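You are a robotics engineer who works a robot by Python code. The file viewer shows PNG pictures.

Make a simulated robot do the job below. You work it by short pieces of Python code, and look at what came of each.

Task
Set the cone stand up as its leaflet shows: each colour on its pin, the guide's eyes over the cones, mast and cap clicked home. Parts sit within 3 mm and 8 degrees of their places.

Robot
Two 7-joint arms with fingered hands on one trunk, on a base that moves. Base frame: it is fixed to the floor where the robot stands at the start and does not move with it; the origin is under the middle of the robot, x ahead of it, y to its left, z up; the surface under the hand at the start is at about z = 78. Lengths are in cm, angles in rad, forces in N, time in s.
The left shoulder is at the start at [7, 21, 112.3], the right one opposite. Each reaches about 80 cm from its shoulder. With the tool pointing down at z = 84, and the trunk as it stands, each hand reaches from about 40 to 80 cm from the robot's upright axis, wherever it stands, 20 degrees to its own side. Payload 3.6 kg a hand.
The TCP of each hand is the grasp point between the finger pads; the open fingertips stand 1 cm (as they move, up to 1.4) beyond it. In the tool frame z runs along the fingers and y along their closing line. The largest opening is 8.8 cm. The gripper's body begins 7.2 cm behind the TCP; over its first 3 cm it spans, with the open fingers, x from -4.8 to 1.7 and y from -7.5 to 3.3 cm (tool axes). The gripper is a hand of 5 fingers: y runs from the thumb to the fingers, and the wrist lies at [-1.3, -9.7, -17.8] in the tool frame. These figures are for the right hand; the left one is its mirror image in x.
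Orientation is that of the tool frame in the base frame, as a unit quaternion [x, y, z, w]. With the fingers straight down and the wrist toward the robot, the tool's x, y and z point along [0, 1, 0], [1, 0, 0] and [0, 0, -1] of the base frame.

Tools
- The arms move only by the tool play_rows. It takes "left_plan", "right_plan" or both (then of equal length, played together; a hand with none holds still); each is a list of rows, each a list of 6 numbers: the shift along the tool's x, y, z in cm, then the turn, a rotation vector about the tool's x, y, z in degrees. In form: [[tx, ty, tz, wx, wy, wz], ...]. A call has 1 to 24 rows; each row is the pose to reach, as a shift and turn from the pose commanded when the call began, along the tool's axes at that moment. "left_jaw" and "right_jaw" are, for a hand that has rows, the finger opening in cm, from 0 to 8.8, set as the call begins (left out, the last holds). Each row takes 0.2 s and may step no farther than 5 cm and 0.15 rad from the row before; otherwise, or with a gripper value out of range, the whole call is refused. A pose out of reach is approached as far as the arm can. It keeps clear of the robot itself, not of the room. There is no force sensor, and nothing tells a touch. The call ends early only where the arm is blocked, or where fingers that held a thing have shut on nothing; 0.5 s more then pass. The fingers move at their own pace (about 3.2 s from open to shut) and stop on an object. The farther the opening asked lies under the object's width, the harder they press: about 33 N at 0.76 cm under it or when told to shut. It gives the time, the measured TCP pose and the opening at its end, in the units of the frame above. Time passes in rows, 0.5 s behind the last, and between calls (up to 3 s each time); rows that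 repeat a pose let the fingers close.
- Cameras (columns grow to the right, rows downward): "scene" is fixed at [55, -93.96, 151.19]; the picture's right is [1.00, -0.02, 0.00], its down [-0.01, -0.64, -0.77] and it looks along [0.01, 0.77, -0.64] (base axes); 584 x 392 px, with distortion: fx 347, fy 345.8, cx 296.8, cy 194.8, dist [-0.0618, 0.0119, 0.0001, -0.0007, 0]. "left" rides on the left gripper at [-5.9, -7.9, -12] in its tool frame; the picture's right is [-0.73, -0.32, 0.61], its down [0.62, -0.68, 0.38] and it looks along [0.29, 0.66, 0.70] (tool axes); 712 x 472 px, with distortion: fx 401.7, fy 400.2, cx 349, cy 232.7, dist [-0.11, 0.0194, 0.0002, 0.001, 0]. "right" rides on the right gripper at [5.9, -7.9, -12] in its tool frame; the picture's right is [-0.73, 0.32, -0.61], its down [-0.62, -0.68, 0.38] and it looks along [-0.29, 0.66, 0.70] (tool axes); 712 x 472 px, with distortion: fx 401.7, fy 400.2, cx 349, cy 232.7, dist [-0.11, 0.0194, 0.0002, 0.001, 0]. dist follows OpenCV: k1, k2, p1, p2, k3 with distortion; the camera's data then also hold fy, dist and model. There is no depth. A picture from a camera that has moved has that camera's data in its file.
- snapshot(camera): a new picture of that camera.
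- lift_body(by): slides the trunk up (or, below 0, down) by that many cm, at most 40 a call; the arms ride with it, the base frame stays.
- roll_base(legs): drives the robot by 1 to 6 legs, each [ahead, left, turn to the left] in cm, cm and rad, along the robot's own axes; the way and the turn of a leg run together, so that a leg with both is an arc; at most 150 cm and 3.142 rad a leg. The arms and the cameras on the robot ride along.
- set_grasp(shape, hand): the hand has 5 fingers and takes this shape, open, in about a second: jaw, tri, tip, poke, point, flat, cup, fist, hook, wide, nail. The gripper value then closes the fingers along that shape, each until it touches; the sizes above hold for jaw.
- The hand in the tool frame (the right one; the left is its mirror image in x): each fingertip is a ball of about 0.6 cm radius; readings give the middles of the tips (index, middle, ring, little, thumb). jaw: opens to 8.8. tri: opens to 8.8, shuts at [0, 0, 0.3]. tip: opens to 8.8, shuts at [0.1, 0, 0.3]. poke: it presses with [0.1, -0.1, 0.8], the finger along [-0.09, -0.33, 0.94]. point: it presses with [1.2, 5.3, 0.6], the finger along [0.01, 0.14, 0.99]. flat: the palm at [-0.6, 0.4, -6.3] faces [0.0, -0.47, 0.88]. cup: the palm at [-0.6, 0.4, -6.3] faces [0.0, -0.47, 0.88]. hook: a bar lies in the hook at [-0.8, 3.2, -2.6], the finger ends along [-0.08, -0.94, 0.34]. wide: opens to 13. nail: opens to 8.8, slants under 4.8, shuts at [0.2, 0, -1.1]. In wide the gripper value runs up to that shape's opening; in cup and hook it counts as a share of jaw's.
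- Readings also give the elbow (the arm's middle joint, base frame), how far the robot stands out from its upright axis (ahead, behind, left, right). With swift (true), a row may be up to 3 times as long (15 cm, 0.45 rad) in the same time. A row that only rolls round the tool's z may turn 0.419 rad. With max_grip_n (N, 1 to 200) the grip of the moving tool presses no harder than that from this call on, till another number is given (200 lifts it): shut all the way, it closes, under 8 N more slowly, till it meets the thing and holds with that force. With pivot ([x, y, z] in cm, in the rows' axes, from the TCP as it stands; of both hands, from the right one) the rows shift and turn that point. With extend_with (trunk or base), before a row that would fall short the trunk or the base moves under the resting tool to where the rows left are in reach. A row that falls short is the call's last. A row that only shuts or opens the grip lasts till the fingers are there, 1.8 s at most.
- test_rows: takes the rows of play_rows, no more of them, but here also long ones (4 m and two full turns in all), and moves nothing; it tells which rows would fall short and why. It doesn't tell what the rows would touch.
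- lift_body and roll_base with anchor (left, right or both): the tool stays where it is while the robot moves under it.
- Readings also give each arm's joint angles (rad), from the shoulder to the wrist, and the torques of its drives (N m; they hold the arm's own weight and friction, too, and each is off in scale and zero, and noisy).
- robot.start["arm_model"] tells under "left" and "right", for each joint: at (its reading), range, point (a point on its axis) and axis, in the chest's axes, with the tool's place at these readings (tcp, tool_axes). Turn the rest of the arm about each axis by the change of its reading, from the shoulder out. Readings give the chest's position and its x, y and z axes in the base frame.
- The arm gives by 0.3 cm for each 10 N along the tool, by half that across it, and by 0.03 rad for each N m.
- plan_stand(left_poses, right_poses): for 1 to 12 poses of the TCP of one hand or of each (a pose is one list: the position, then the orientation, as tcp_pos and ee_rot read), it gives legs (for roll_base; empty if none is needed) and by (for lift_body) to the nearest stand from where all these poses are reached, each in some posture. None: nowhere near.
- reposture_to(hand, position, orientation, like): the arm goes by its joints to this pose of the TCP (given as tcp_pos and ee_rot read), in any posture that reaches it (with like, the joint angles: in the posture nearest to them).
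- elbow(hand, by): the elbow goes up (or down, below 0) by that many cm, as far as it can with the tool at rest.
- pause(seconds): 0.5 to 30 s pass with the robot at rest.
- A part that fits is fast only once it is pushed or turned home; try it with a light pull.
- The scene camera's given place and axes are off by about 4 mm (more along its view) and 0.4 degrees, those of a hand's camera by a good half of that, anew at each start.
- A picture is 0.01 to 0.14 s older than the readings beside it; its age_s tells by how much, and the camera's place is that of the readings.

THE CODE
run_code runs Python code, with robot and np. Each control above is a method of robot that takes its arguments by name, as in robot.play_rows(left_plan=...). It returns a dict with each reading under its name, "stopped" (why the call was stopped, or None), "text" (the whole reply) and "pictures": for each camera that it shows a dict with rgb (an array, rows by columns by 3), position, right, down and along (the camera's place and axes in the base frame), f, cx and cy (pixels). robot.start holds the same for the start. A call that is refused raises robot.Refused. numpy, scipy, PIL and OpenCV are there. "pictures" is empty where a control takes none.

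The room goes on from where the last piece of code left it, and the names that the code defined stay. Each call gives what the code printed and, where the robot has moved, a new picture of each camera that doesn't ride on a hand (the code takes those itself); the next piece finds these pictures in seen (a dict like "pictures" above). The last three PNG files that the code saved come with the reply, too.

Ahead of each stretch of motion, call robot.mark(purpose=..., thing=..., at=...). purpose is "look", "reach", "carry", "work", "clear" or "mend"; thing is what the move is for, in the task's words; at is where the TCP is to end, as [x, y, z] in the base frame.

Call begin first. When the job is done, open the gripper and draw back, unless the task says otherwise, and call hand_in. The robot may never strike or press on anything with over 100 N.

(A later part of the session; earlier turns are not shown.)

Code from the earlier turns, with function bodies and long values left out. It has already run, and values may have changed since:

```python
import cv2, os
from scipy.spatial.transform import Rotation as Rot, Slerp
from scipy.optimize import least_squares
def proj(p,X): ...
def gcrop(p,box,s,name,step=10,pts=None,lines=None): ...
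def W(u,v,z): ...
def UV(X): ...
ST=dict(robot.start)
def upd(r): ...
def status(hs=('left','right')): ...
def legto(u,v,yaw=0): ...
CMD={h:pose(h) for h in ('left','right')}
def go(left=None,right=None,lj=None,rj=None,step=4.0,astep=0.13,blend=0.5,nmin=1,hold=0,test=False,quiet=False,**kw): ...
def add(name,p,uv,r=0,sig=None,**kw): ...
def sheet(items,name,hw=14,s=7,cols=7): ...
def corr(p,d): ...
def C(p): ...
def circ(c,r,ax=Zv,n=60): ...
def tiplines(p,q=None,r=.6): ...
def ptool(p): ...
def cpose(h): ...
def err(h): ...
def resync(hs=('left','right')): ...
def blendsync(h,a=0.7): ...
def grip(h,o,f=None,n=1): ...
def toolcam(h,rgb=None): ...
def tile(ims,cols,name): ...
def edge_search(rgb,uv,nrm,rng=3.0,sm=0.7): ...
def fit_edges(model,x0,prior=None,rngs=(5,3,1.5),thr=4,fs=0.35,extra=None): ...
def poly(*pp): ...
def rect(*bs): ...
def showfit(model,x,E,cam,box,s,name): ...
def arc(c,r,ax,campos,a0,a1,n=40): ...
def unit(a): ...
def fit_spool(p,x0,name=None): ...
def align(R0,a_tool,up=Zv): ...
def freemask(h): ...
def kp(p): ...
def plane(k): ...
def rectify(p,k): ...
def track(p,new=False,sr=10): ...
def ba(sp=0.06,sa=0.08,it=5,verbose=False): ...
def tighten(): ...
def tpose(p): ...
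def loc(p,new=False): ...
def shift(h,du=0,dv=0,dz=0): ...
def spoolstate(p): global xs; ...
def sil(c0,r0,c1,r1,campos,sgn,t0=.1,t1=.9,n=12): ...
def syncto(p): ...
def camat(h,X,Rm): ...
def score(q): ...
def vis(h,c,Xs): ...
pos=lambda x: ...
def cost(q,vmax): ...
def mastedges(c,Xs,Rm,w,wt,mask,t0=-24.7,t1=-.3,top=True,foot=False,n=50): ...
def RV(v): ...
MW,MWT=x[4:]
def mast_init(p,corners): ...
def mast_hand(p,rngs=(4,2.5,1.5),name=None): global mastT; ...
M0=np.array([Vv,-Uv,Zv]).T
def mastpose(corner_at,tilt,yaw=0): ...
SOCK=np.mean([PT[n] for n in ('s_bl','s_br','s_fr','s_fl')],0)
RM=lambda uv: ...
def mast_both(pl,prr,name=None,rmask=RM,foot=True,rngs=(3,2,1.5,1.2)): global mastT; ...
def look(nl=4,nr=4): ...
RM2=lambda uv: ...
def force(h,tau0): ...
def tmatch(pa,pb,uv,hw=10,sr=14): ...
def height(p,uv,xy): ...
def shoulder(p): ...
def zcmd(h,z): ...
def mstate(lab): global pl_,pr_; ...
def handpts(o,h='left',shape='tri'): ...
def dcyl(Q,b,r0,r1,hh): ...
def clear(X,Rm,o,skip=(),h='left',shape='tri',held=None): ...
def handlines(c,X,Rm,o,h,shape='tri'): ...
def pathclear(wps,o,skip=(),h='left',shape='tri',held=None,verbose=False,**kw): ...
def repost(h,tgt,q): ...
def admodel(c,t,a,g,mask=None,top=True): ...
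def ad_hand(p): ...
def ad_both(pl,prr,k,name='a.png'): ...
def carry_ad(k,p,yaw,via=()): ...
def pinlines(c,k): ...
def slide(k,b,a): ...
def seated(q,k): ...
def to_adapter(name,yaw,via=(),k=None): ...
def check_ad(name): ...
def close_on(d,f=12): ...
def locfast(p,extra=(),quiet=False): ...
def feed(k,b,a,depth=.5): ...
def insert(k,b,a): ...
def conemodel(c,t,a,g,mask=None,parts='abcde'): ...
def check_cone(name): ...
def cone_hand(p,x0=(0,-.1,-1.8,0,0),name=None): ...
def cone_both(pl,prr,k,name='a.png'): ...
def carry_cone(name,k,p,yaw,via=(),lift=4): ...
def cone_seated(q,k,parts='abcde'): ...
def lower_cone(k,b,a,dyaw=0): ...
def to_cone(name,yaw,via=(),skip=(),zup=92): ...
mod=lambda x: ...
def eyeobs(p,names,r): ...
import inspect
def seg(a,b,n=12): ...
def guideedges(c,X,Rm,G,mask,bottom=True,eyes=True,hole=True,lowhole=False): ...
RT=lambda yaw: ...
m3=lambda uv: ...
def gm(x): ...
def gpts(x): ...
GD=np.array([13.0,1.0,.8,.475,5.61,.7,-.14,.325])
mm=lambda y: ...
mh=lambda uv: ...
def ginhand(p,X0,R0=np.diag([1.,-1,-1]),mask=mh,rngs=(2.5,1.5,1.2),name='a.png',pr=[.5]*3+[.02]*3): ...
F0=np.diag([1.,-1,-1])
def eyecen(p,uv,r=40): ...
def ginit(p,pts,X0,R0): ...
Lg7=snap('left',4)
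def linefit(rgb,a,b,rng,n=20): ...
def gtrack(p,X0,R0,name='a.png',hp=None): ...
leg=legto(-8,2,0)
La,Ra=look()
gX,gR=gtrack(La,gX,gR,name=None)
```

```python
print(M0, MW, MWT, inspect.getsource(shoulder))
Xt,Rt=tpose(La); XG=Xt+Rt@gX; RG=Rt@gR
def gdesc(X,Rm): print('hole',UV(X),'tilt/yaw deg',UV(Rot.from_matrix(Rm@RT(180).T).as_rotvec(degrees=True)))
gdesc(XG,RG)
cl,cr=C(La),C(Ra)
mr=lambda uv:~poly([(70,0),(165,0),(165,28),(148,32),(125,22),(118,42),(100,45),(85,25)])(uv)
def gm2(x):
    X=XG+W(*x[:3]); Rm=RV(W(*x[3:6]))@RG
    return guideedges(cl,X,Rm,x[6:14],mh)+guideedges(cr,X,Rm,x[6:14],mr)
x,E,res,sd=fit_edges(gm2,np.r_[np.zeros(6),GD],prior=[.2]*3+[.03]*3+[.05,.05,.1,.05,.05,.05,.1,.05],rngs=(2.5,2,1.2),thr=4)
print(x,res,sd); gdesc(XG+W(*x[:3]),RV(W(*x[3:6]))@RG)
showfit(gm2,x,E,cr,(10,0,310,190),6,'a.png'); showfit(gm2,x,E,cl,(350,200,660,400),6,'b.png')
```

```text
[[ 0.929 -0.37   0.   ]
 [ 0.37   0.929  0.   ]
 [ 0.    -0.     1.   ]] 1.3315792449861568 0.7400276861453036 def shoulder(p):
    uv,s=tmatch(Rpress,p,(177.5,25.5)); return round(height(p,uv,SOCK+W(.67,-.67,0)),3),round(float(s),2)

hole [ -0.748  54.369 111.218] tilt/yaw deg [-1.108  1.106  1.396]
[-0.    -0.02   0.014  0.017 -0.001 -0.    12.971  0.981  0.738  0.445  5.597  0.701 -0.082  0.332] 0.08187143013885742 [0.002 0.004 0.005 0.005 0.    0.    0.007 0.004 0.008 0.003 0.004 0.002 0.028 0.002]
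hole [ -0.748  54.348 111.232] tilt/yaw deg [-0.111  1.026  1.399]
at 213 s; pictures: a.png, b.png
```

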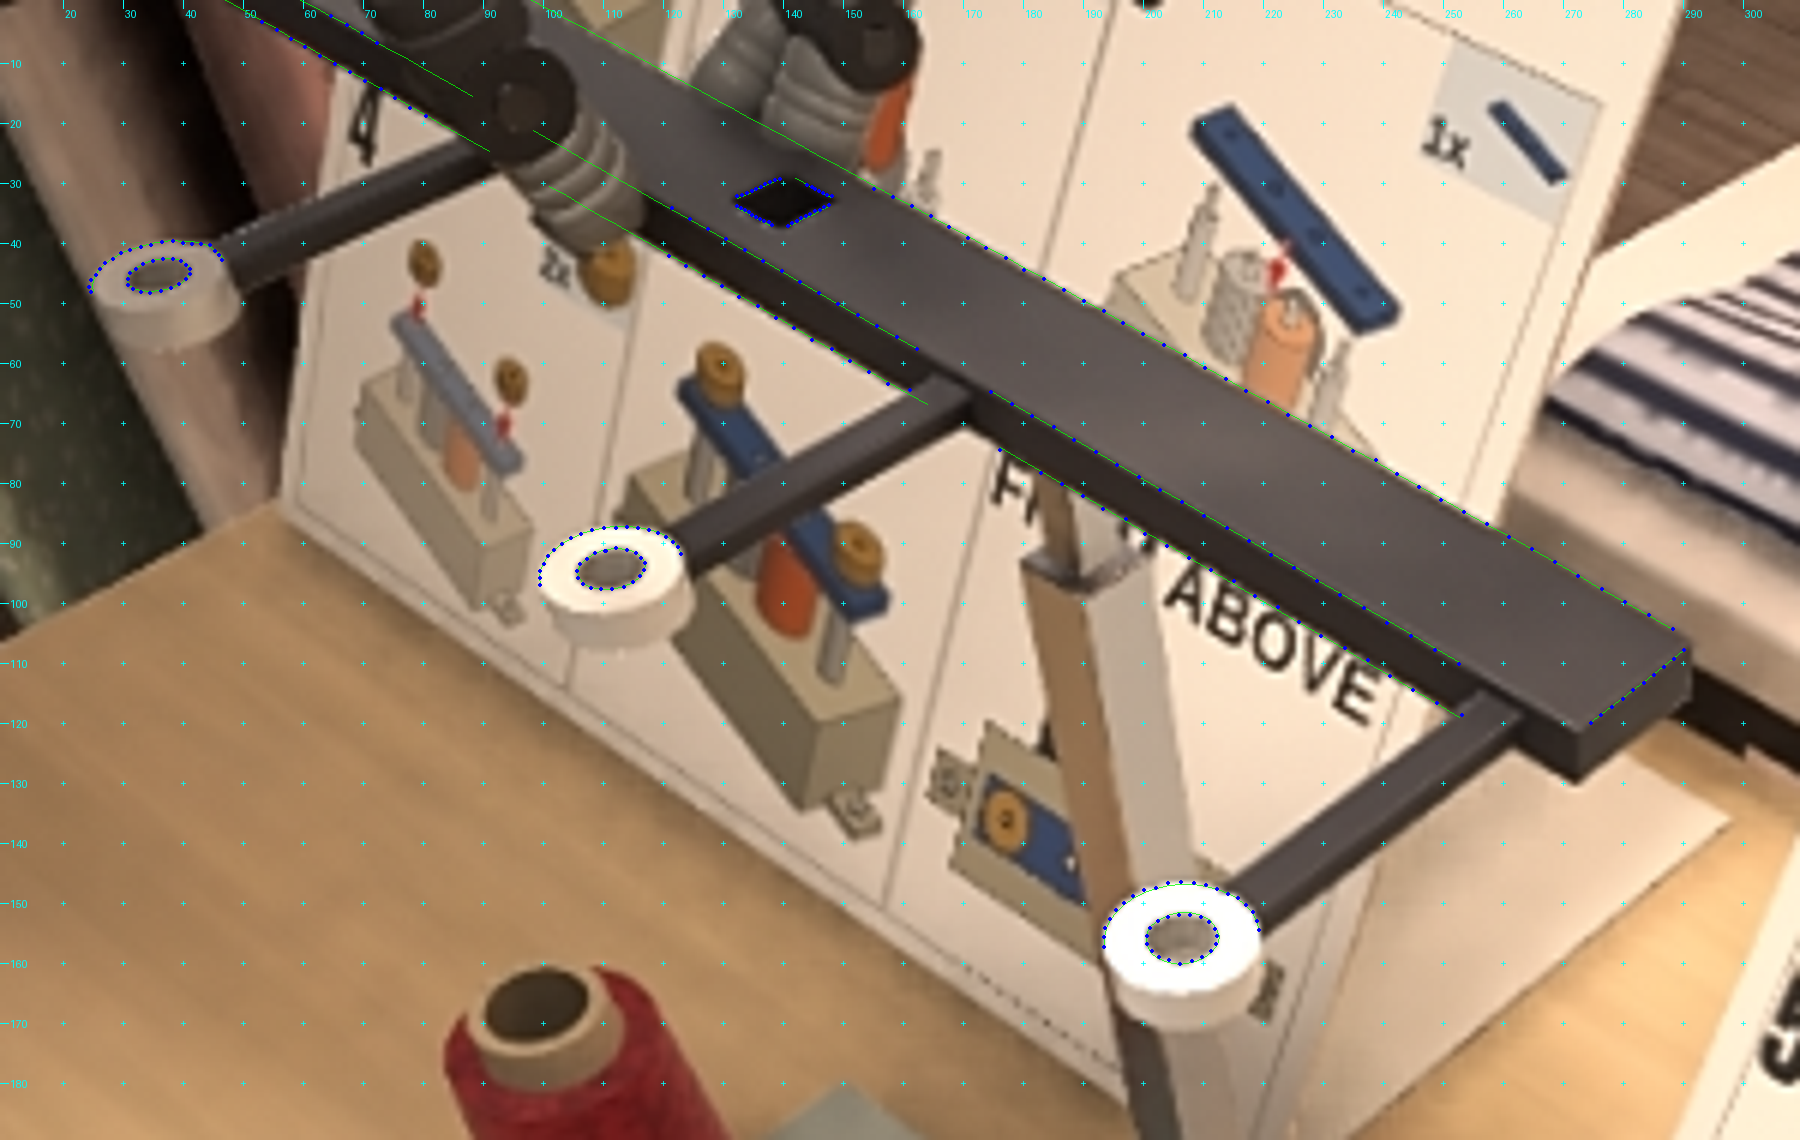

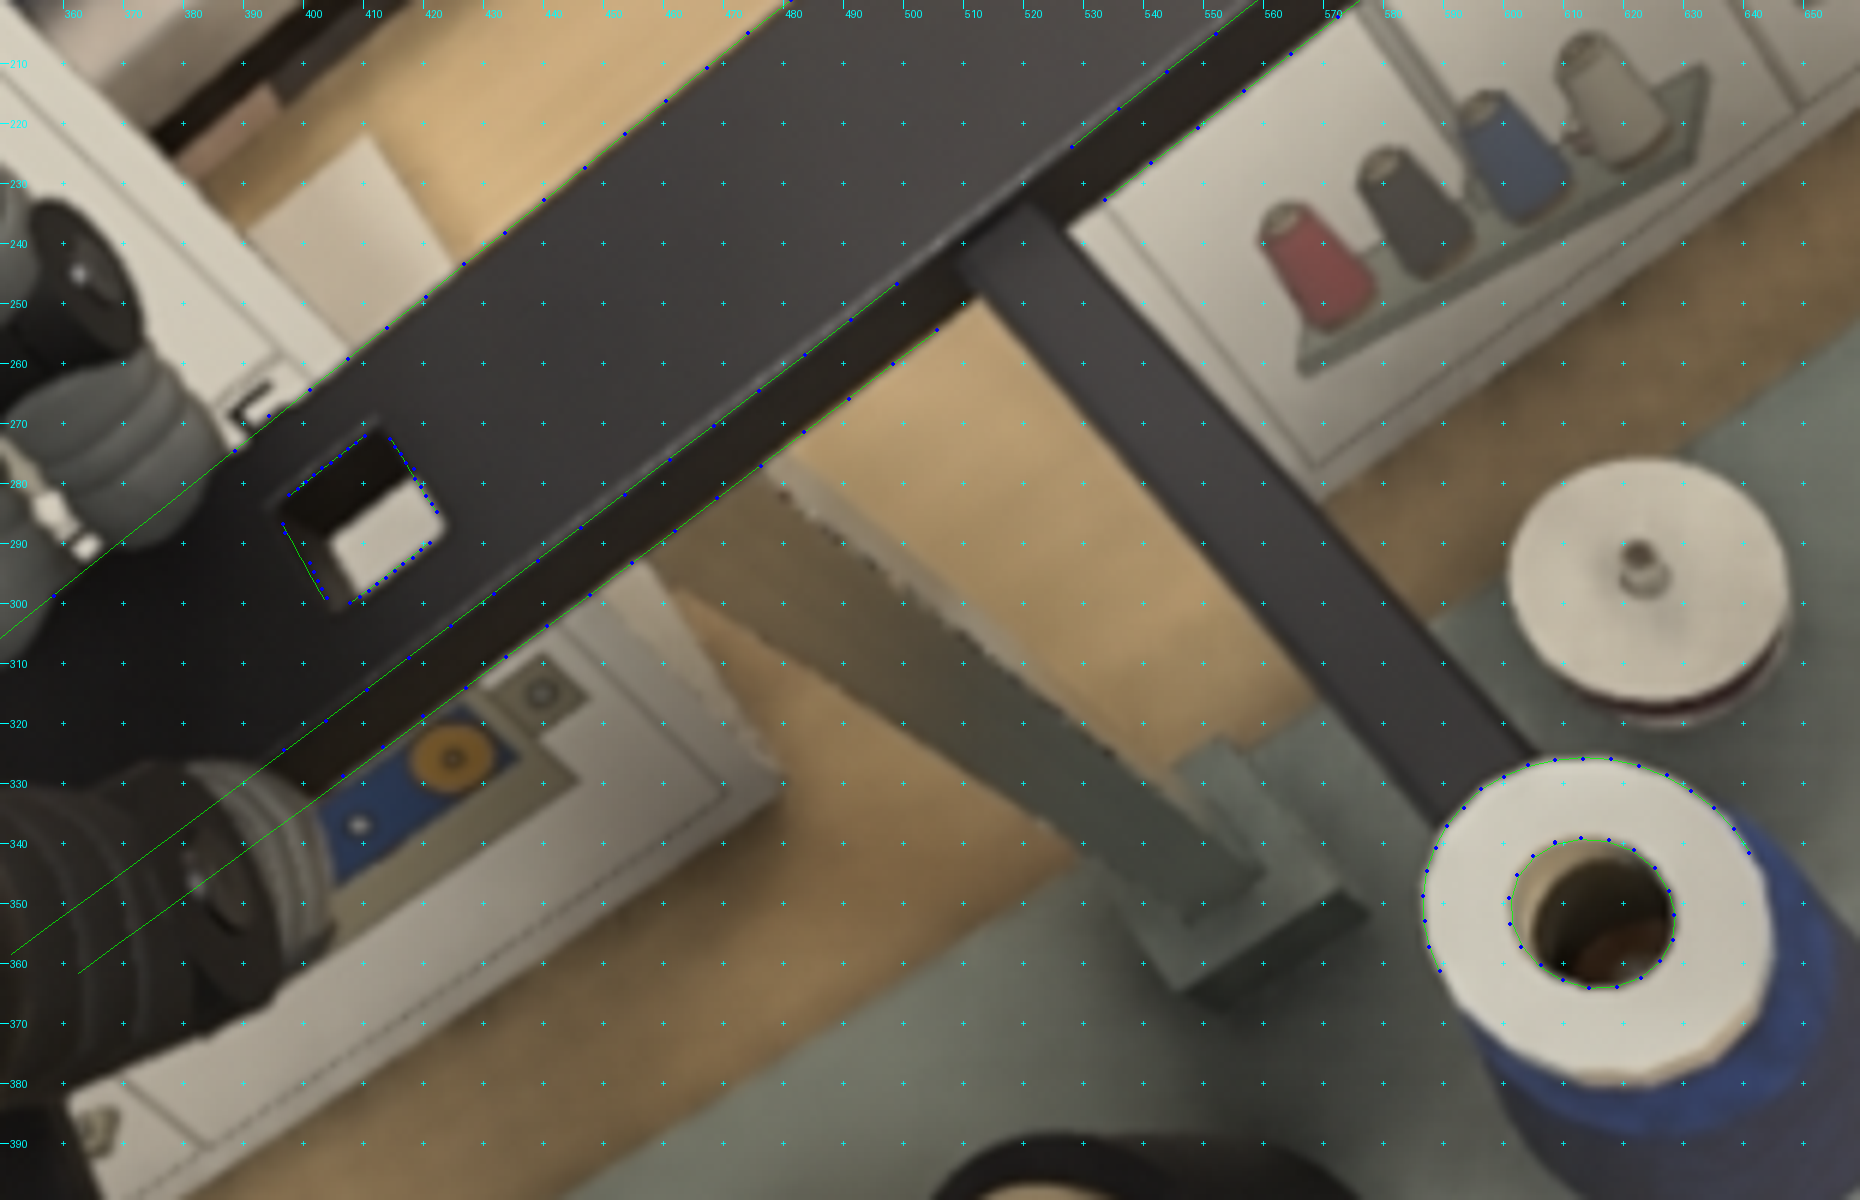

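```python
GD=x[6:14].copy(); XG=XG+W(*x[:3]); RG=RV(W(*x[3:6]))@RG
gX=Rt.T@(XG-Xt); gR=Rt.T@RG; print(gX)
def moveobj(h,Xo,Ro,Xn,Rn,Xt):
    """command that takes the held thing from (Xo,Ro) to (Xn,Rn); Xt true tool position"""
    D=Rn@Ro.T; Xt2=Xn+D@(Xt-Xo); return (CMD[h][0]+Xt2-Xt,D@CMD[h][1])
RGT=RT(180.1)
t=moveobj('left',XG,RG,np.r_[SOCK[:2],110.2],RGT,Xt)
go(left=[t],step=1.5)
La,Ra=look()
gX,gR=gtrack(La,gX,gR,name=None)
Xt,Rt=tpose(La); XG=Xt+Rt@gX; RG=Rt@gR; gdesc(XG,RG)
cl,cr=C(La),C(Ra); XS=np.r_[SOCK[:2],104.62]
gcrop(La,(380,250,600,410),7,'a.png',lines=[proj(c,X) for c,X,_ in mastedges(cl,XS,M0,MW,MWT,None)]); gcrop(Ra,(120,0,260,170),8,'b.png',lines=[proj(c,X) for c,X,_ in mastedges(cr,XS,M0,MW,MWT,None)])
```

```text
[-1.971 -0.293  0.23 ]
t 213.9 stopped None chest [ -8.232   2.114 122.89 ]
left uvz [ -2.219  57.656 110.53 ] open 1.42 q [ 1.98  0.13 -1.9   1.55  1.32 -1.18  1.5 ] elb [-31.  38. 134.]
  left meas-cmd [-0.095 -0.171  0.144] deg [-0.112  0.076  0.212]
left n 29 [-0.086  0.062  0.045  0.006  0.008 -0.108] res 0.10
right n 50 [-0.052 -0.006  0.105  0.012  0.058  0.047] res 0.05
corner [686.578  28.134] eye [622.098 344.605]
init [-2.075 -0.456 -0.046  0.131  0.018 -0.024] 3.2852362781013493
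hole in tool [-1.998 -0.328  0.166] rot deg [ 0.223  1.447 -1.634] res 0.11672279456985613 [0.006 0.01  0.019 0.003 0.002 0.001]
hole [ -0.278  57.418 110.25 ] tilt/yaw deg [-0.109  0.457  0.624]
at 214 s; pictures: scene, a.png, b.png
```

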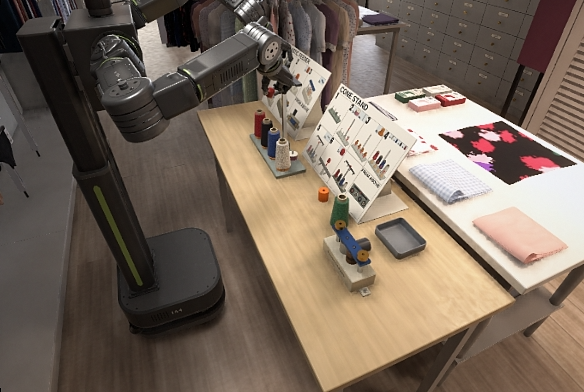

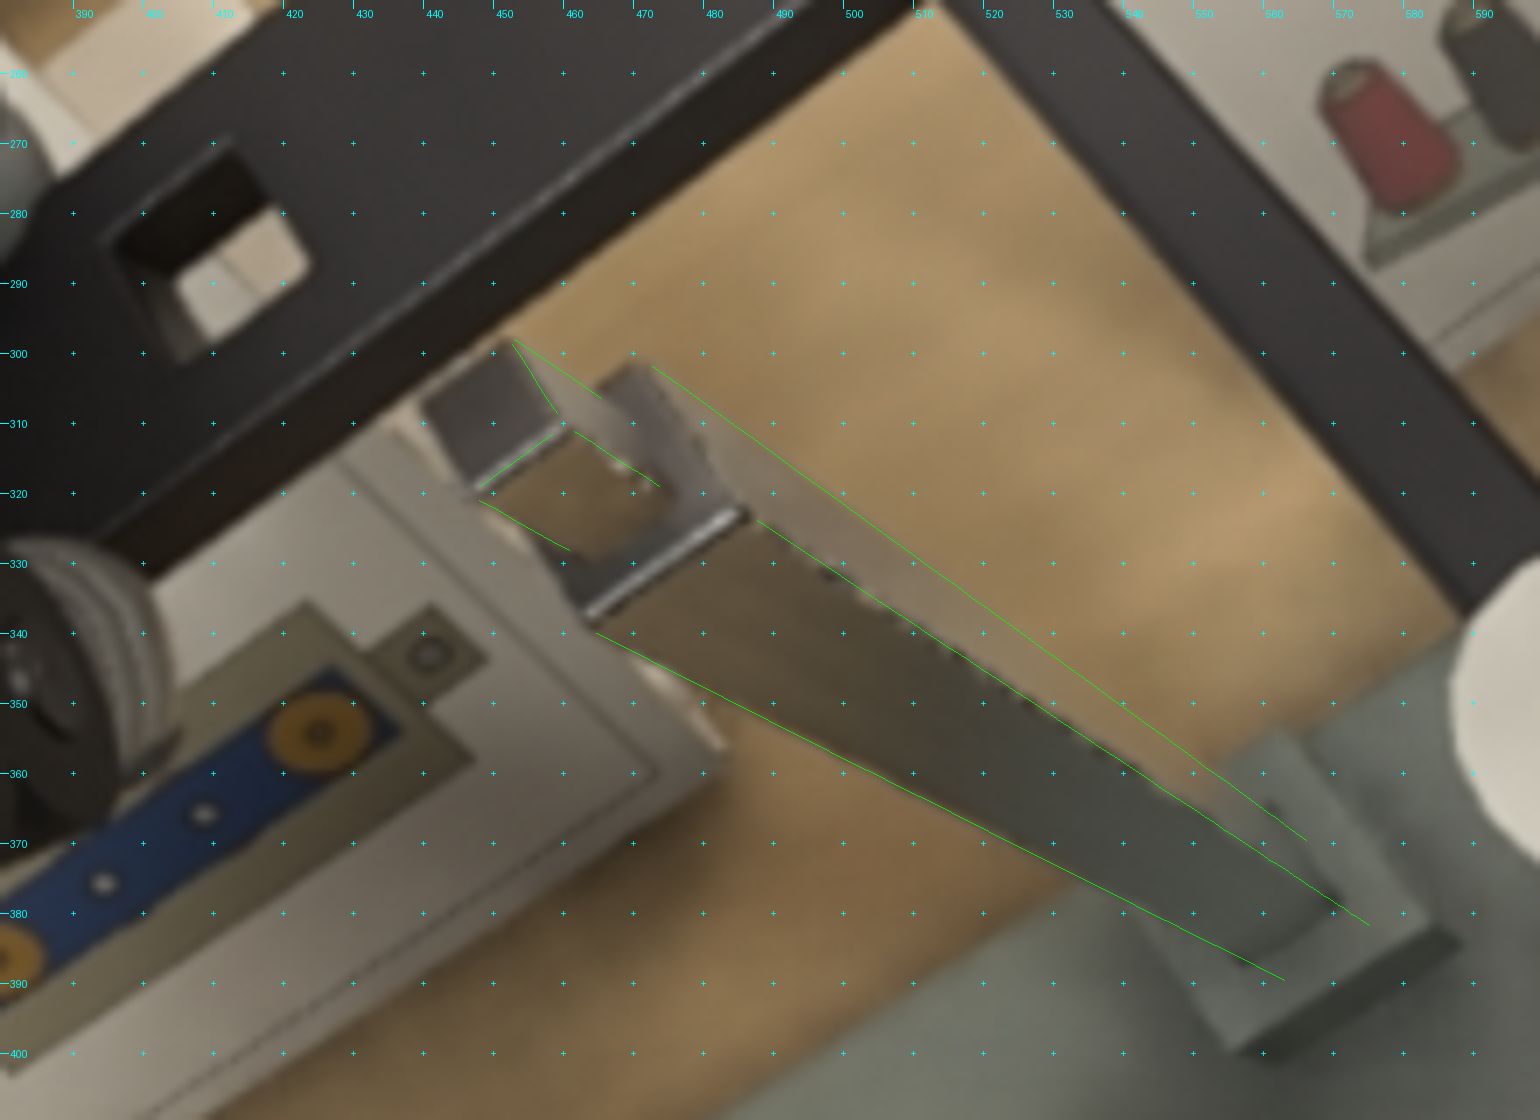

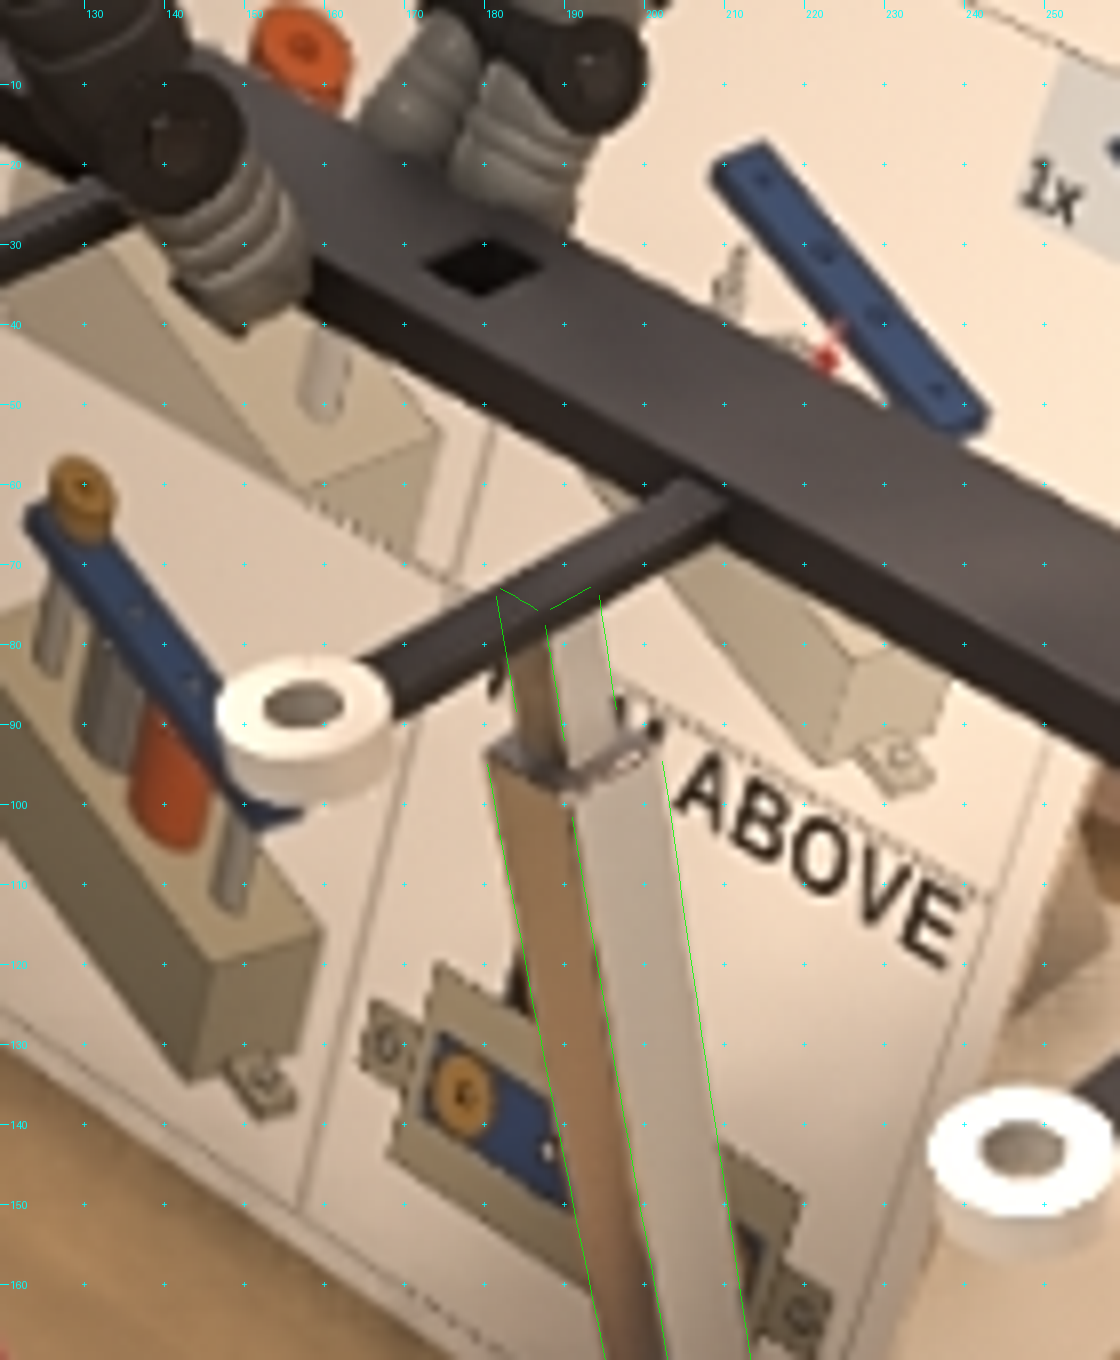

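```python
gX0=np.array([-1.971,-.293,.23]); gR0=Rt.T@RGT
def rmask(cr,X):
    h=proj(cr,X)[0]; P=np.array([(-75,-45),(25,-45),(25,-4),(9,0),(-14,-10),(-20,10),(-40,13),(-56,-6)])+h
    return lambda uv:~poly(P)(uv)
def gfit(La,Ra,gX,gR,rngs=(2.5,2,1.2),hole=True,show_=False):
    Xt,Rt=tpose(La); XG=Xt+Rt@gX; RG=Rt@gR; cl,cr=C(La),C(Ra); mr=rmask(cr,XG)
    def gm2(x):
        X=XG+W(*x[:3]); Rm=RV(W(*x[3:6]))@RG
        return guideedges(cl,X,Rm,GD,mh,hole=hole)+guideedges(cr,X,Rm,GD,mr,hole=hole)
    x,E,res,sd=fit_edges(gm2,np.zeros(6),prior=[.2]*3+[.03]*3,rngs=rngs,thr=4)
    if show_: tile([showfit(gm2,x,E,cr,(60,0,360,230),3.3,None),showfit(gm2,x,E,cl,(340,10,712,400),2.4,None)],2,'c.png')
    X=XG+W(*x[:3]); Rm=RV(W(*x[3:6]))@RG; print('res %.2f'%res,'n',sum(e[2].sum() for e in E),end=' '); gdesc(X,Rm); print('  in tool',Rt.T@(X-Xt),Rot.from_matrix(Rt.T@Rm@F0).as_rotvec(degrees=True),'tool',UV(Xt))
    return X,Rm,Rt.T@(X-Xt),Rt.T@Rm,Xt
XG,RG,gX,gR,Xt=gfit(La,Ra,gX0,gR0,show_=True)
def mastm(x,cl,cr,ml,mr_,top=True):
    X=XS+W(*x[:3]); Rm=RV(W(*x[3:6]))@M0; o=mastedges(cl,X,Rm,x[6],x[7],ml,t0=-18,top=top)+mastedges(cr,X,Rm,x[6],x[7],mr_,t0=-18,top=top)
    Wd=lambda P:X+P@Rm.T; a=x[7]/2
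    if top: o+=[(cl,Wd(seg((-a,-.28,2),(-a,.28,2),8)),ml),(cl,Wd(seg((-.28,a,2),(.1,a,2),5)),ml)]
    return o
mm=lambda x:mastm(x,cl,cr,None,lambda uv:uv[:,1]>81)
xm,E,res,sd=fit_edges(mm,np.r_[np.zeros(6),MW,MWT],prior=[.1]*3+[.01]*3+[.03]*2,rngs=(2,1.5,1.2),thr=2.5)
print(UV(XS)+xm[:3],np.degrees(xm[3:6]),xm[6:],res,sd)
tile([showfit(mm,xm,E,cl,(425,285,525,365),10,None),showfit(mm,xm,E,cr,(160,60,230,140),10,None)],2,'a.png')
```

```text
res 0.19 n 540 hole [ -0.31   57.442 110.2  ] tilt/yaw deg [-0.198 -0.011  0.375]
  in tool [-1.965 -0.304  0.215] [ 0.31   0.978 -1.386] tool [ -2.273  57.78  110.382]
[ -0.248  57.482 104.619] [0.127 0.003 0.636] [1.341 0.752] 0.16231396871841086 [0.006 0.011 0.029 0.001 0.001 0.004 0.004 0.007]
at 214 s; pictures: c.png, a.png
```

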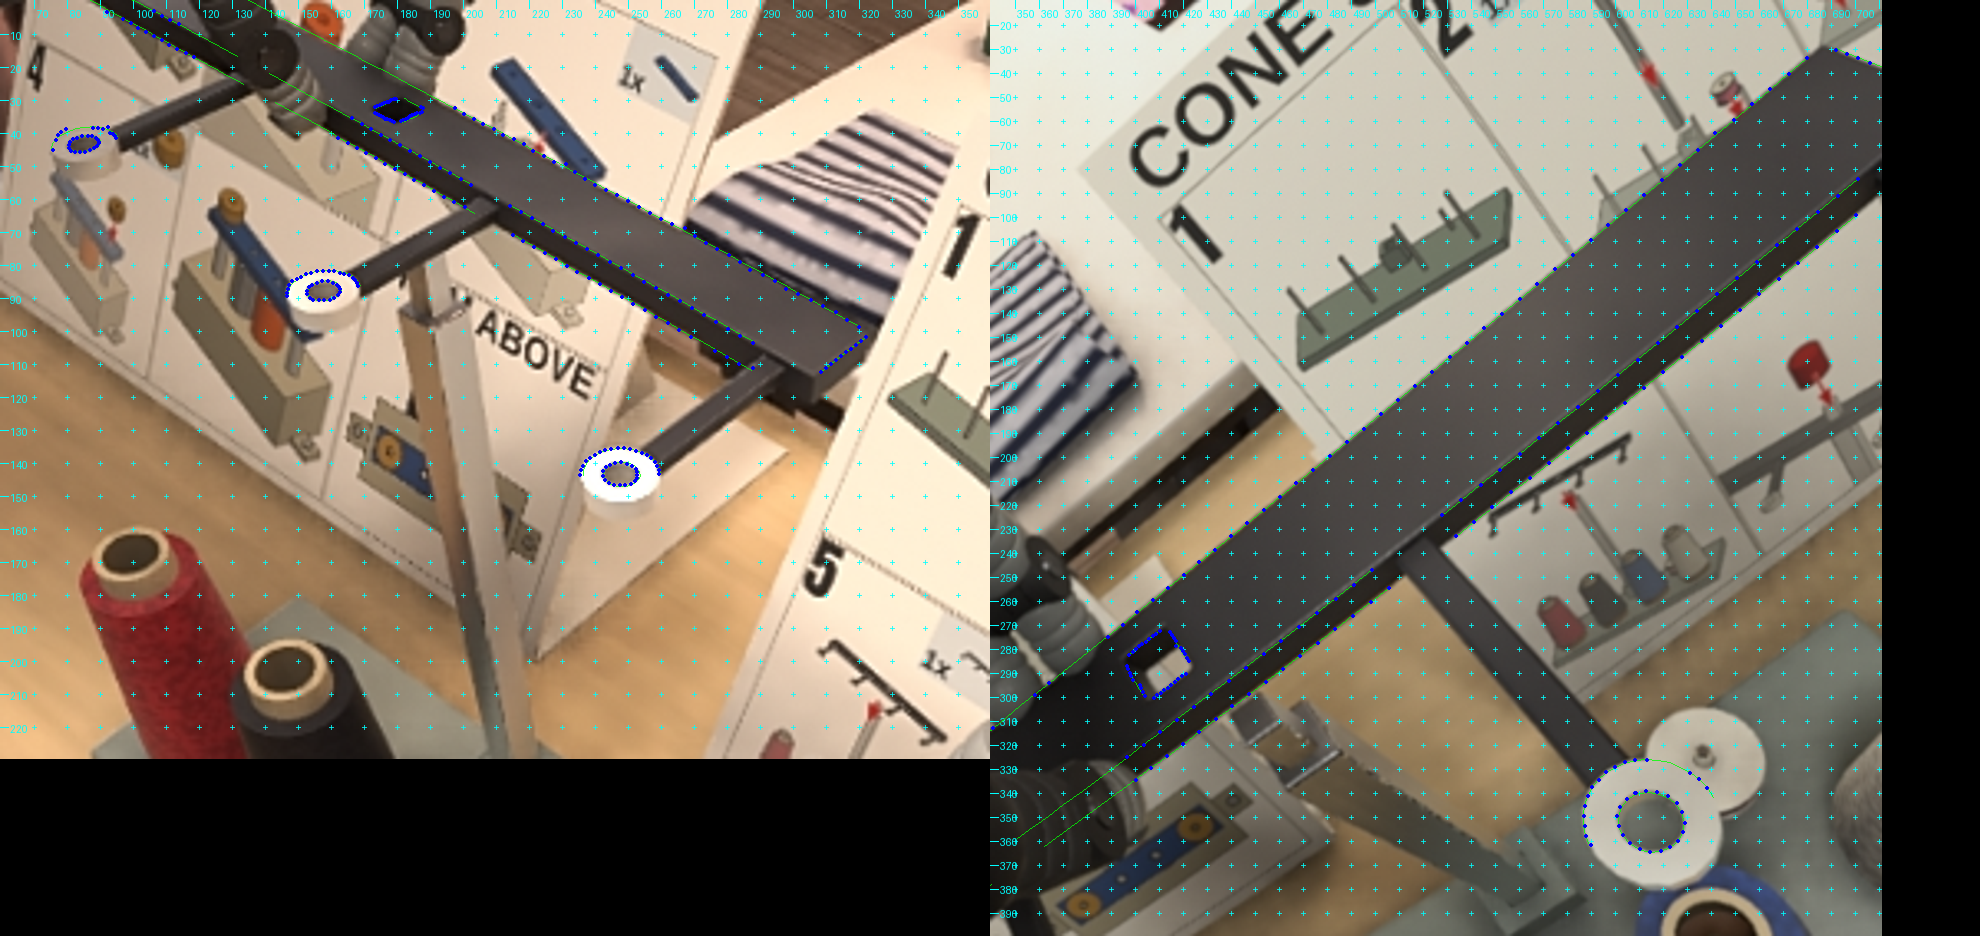

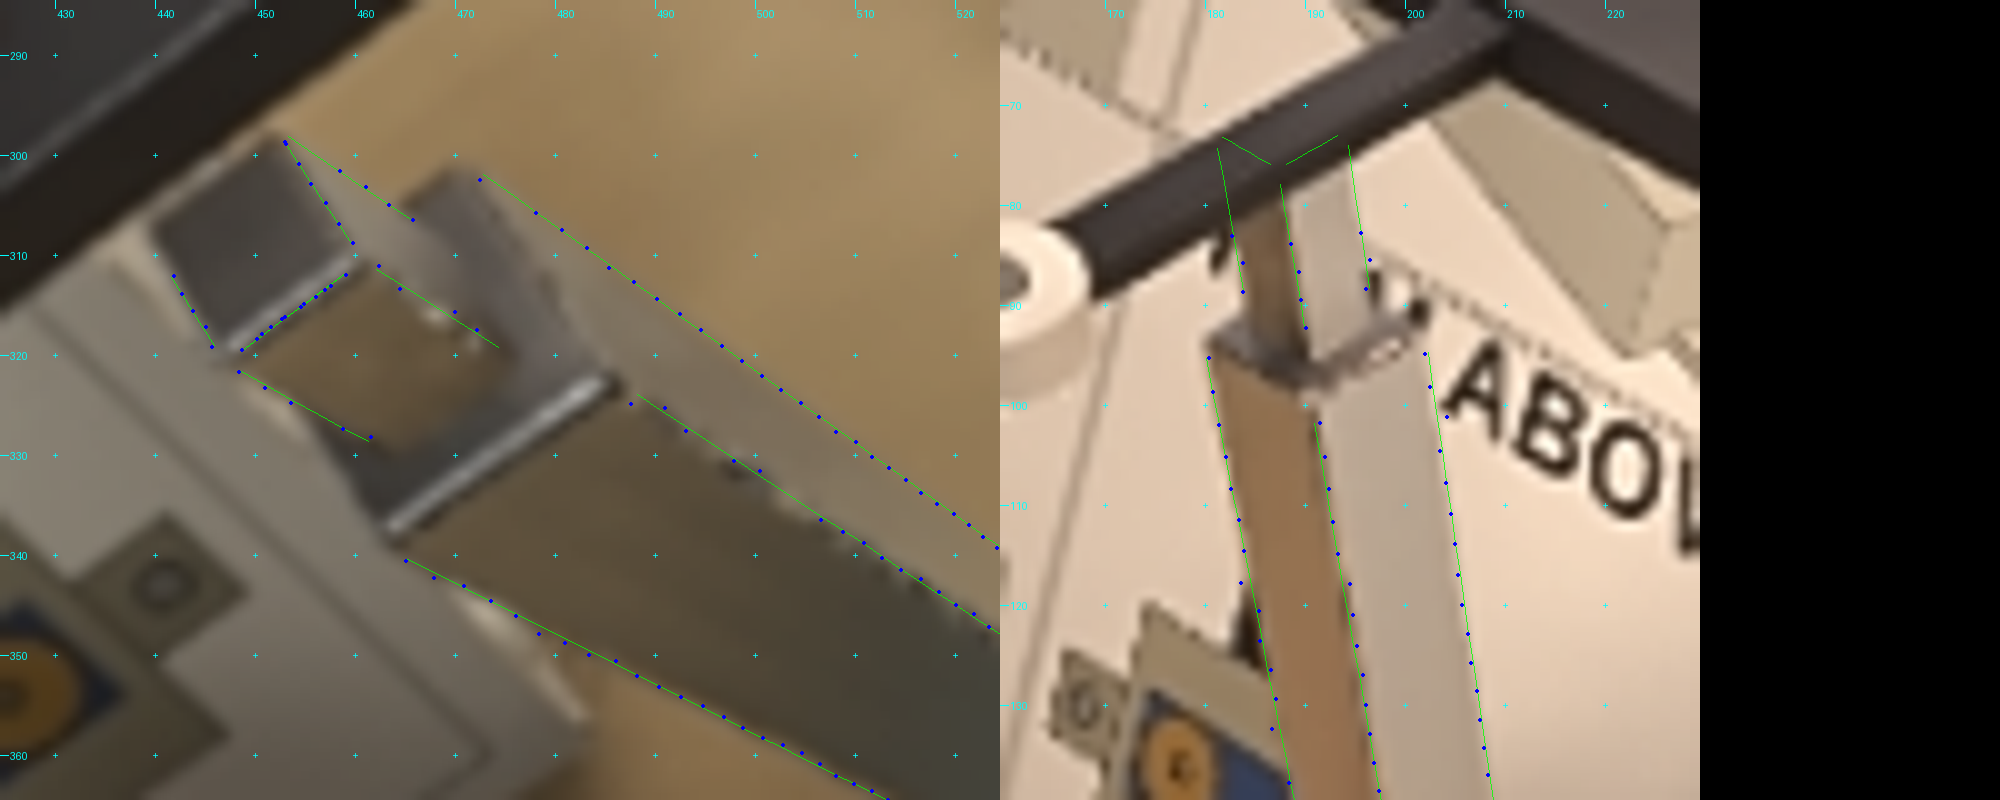

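```python
XS=XS+W(*xm[:3]); MWe,MWTe=xm[6:]; RMs=RV(W(.0015,0,.005))@M0
def behind(c,XG,RG,pad=3):
    ps=[]
    boxes=[((-13,13),(-1,1))]+[((a-.3,a+.3),(1,5)) for a in (-12,-4,4,12)]+[((a-.72,a+.72),(4.9,6.3)) for a in (-12,-4,4,12)]
    for xs,ys in boxes:
        P=np.array([(a,b,z) for a in np.linspace(*xs,9) for b in ys for z in (0,-.8)]); Q=XG+P@RG.T
        uv=proj(c,Q); ps.append(cv2.convexHull(uv.astype(np.float32)))
    return lambda uv:np.array([all(cv2.pointPolygonTest(p,(float(u),float(v)),True)<-pad for p in ps) for u,v in uv])
def joint(La,Ra,XG,RG,top=False,hole=True,name='a.png'):
    cl0,cr0=C(La),C(Ra); mr=rmask(cr0,XG); bl,br=behind(cl0,XG,RG),behind(cr0,XG,RG)
    def cam(c,d):   # shift of the camera that keeps the leaflets' picture (turn about a point 42 cm ahead)
        return corr(c,np.r_[d[:3],np.degrees(d[1]/42)+d[3],-np.degrees(d[0]/42)+d[4],d[5]])
    def mod(x):
        X=XG+W(*x[:3]); Rm=RV(W(*x[3:6]))@RG; cl=cam(cl0,x[8:14]); cr=cam(cr0,x[14:20]); Xs=XS+W(x[6],x[7],0); Rs=RV(W(-x[7]/23,x[6]/23,0))@RMs
        return guideedges(cl,X,Rm,GD,mh,hole=hole)+guideedges(cr,X,Rm,GD,mr,hole=hole)+mastedges(cl,Xs,Rs,MWe,MWTe,bl,t0=-18,top=top)+mastedges(cr,Xs,Rs,MWe,MWTe,br,t0=-18,top=top)
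    x,E,res,sd=fit_edges(mod,np.zeros(20),prior=[.2]*3+[.03]*3+[.03]*2+([.03]*3+[.02,.02,.04])*2,rngs=(1.8,1.2),thr=3)
    X=XG+W(*x[:3]); Rm=RV(W(*x[3:6]))@RG; Xs=XS+W(x[6],x[7],0)
    off=UV(X-.8*Rm[:,2]-(Xs+2*RMs[:,2])); print('joint res %.2f'%res,'hole bottom - tenon top',off,'mast',x[6:8],'cams',x[8:]); gdesc(X,Rm)
    if name: tile([showfit(mod,x,E,cl0,(380,255,500,355),8,None),showfit(mod,x,E,cr0,(145,35,245,135),8,None)],2,name)
    return off,X,Rm
off,Xj,Rj=joint(La,Ra,XG,RG,top=True,name=None)
RGT=RT(180.3)
t=moveobj('left',Xj,Rj,Xj+W(-off[0],-off[1],.3-off[2]),RGT,Xt)
go(left=[t],step=1.2)
La,Ra=look(); tau_g=np.array(ST['left_joint torques'])
XG,RG,gX,gR,Xt=gfit(La,Ra,gX,gR,rngs=(4,2.5,1.2))
off,Xj,Rj=joint(La,Ra,XG,RG)
```

```text
joint res 0.11 hole bottom - tenon top [-0.049 -0.058  2.822] mast [-0.006 -0.011] cams [-0.028  0.013 -0.062  0.009  0.001  0.001  0.044 -0.004 -0.007  0.004 -0.01   0.02 ]
hole [ -0.303  57.412 110.241] tilt/yaw deg [-0.133 -0.002  0.363]
t 214.9 stopped None chest [ -8.232   2.114 122.89 ]
left uvz [ -2.071  57.759 107.93 ] open 1.42 q [ 1.94  0.13 -1.93  1.56  1.27 -1.16  1.53] elb [-31.  38. 133.]
  left meas-cmd [ 0.004 -0.128  0.065] deg [-0.209  0.233 -0.138]
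left n 29 [-0.107  0.095 -0.033 -0.069 -0.057 -0.079] res 0.09
right n 43 [-0.045  0.02   0.093  0.023  0.061  0.048] res 0.06
res 0.16 n 570 hole [ -0.231  57.465 107.732] tilt/yaw deg [ 0.025  0.131 -0.001]
  in tool [-1.966 -0.295  0.233] [ 0.097  1.059 -1.396] tool [ -2.193  57.808 107.933]
joint res 0.08 hole bottom - tenon top [ 0.032 -0.039  0.329] mast [-0.01   0.003] cams [-0.008  0.018 -0.031  0.002  0.012 -0.019  0.027 -0.001 -0.004 -0.004  0.001  0.003]
hole [ -0.225  57.443 107.748] tilt/yaw deg [ 0.032  0.121 -0.009]
at 215 s; pictures: scene, a.png
```

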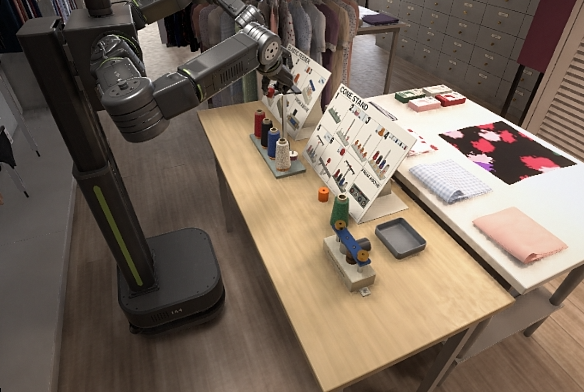

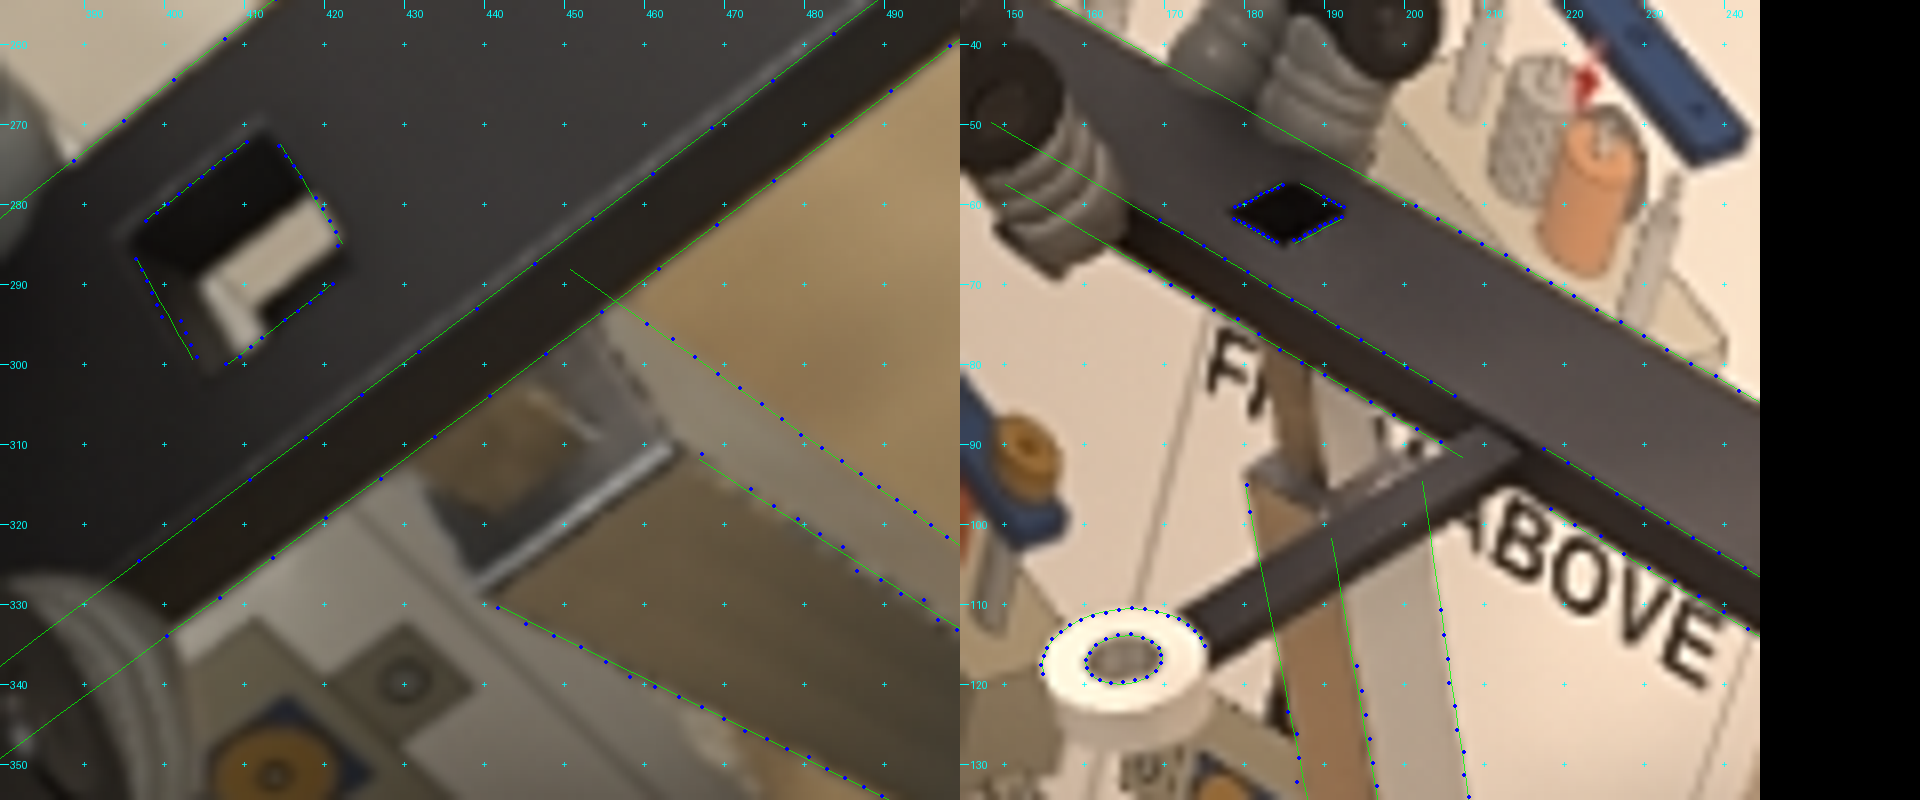

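```python
go(left=[shift('left',-.028,.03,-.15),shift('left',-.028,.03,-.55)],step=.2,blend=.1)
print(force('left',tau_g))
La,Ra=look()
XG,RG,gX,gR,Xt=gfit(La,Ra,gX,gR,rngs=(4,2.5,1.2))
off,Xj,Rj=joint(La,Ra,XG,RG)
```

```text
t 216.0 stopped None chest [ -8.236   2.104 122.89 ]
left uvz [ -2.207  57.985 107.4  ] open 1.42 q [ 1.92  0.13 -1.93  1.56  1.26 -1.15  1.53] elb [-31.  38. 133.]
  left meas-cmd [-0.104  0.068  0.085] deg [-0.209  0.233 -0.138]
[ 2.482  1.686 -1.206]
left n 30 [ 0.002  0.153  0.115 -0.024 -0.026 -0.012] res 0.09
right n 43 [-0.045  0.014  0.1    0.032  0.063  0.05 ] res 0.06
res 0.13 n 570 hole [ -0.318  57.569 107.192] tilt/yaw deg [ 0.094  0.009 -0.07 ]
  in tool [-1.968 -0.292  0.236] [ 0.074  0.959 -1.385] tool [ -2.281  57.91  107.397]
joint res 0.09 hole bottom - tenon top [-0.066  0.078 -0.218] mast [-0.01   0.002] cams [-0.009  0.018 -0.006  0.003  0.01  -0.007  0.024  0.006 -0.012  0.    -0.001  0.006]
hole [ -0.324  57.557 107.201] tilt/yaw deg [ 0.096  0.038 -0.064]
at 216 s; pictures: scene, a.png
```

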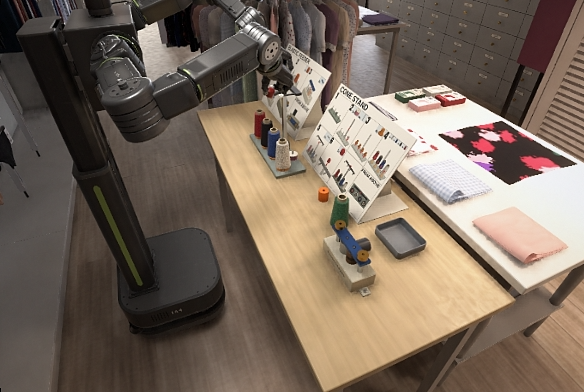

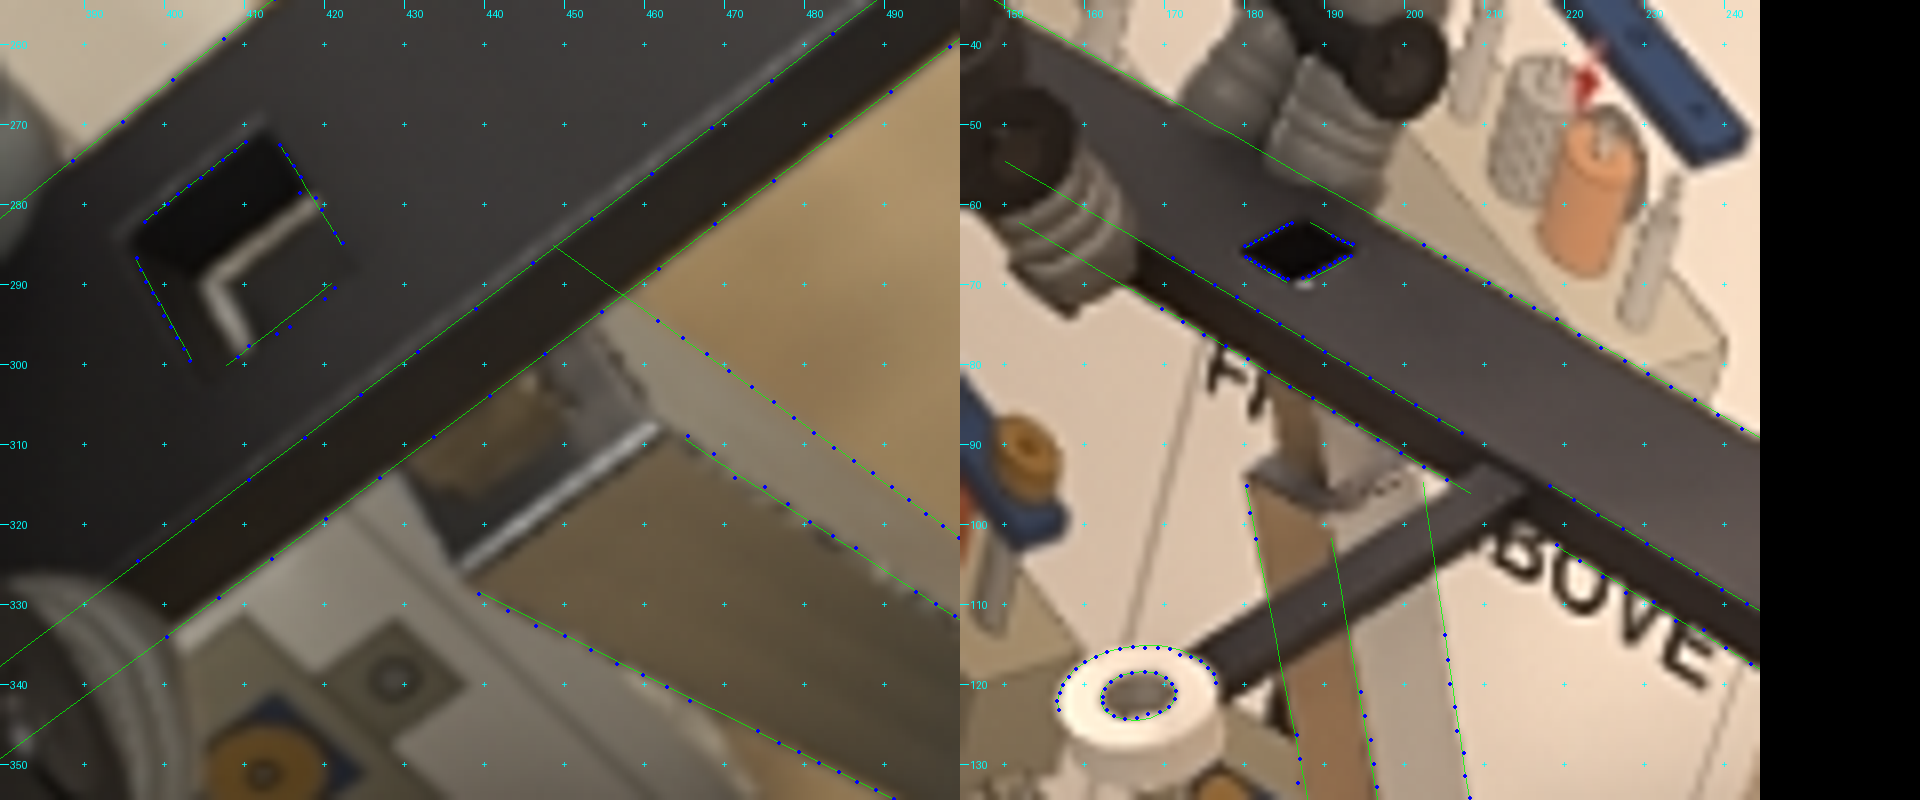

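```python
go(left=[shift('left',.05,-.06,-.1),shift('left',.05,-.06,-.8)],step=.3,blend=.1)
print(force('left',tau_g))
La,Ra=look()
XG,RG,gX,gR,Xt=gfit(La,Ra,gX,gR,rngs=(4,2.5,1.2),hole=False)
off,Xj,Rj=joint(La,Ra,XG,RG,hole=False)
```

```text
t 217.1 stopped None chest [ -8.176   2.037 122.92 ]
left uvz [ -2.221  58.002 106.6  ] open 1.42 q [ 1.92  0.12 -1.96  1.56  1.25 -1.13  1.55] elb [-31.  38. 133.]
  left meas-cmd [-0.169  0.145  0.085] deg [-0.209  0.233 -0.138]
[ 1.884  0.996 -0.812]
left n 28 [-0.071  0.073  0.044 -0.031  0.029  0.037] res 0.09
right n 42 [-0.045  0.022  0.103  0.034  0.059  0.052] res 0.06
res 0.18 n 490 hole [ -0.292  57.535 106.414] tilt/yaw deg [ 0.127  0.014 -0.06 ]
  in tool [-1.969 -0.29   0.245] [ 0.005  0.951 -1.403] tool [ -2.257  57.876 106.627]
joint res 0.08 hole bottom - tenon top [-0.037  0.036 -0.993] mast [-0.009  0.005] cams [ 0.003  0.019 -0.006 -0.002  0.005 -0.014  0.021  0.002 -0.01   0.004 -0.003  0.028]
hole [ -0.293  57.52  106.426] tilt/yaw deg [ 0.02   0.042 -0.064]
at 217 s; pictures: scene, a.png
```

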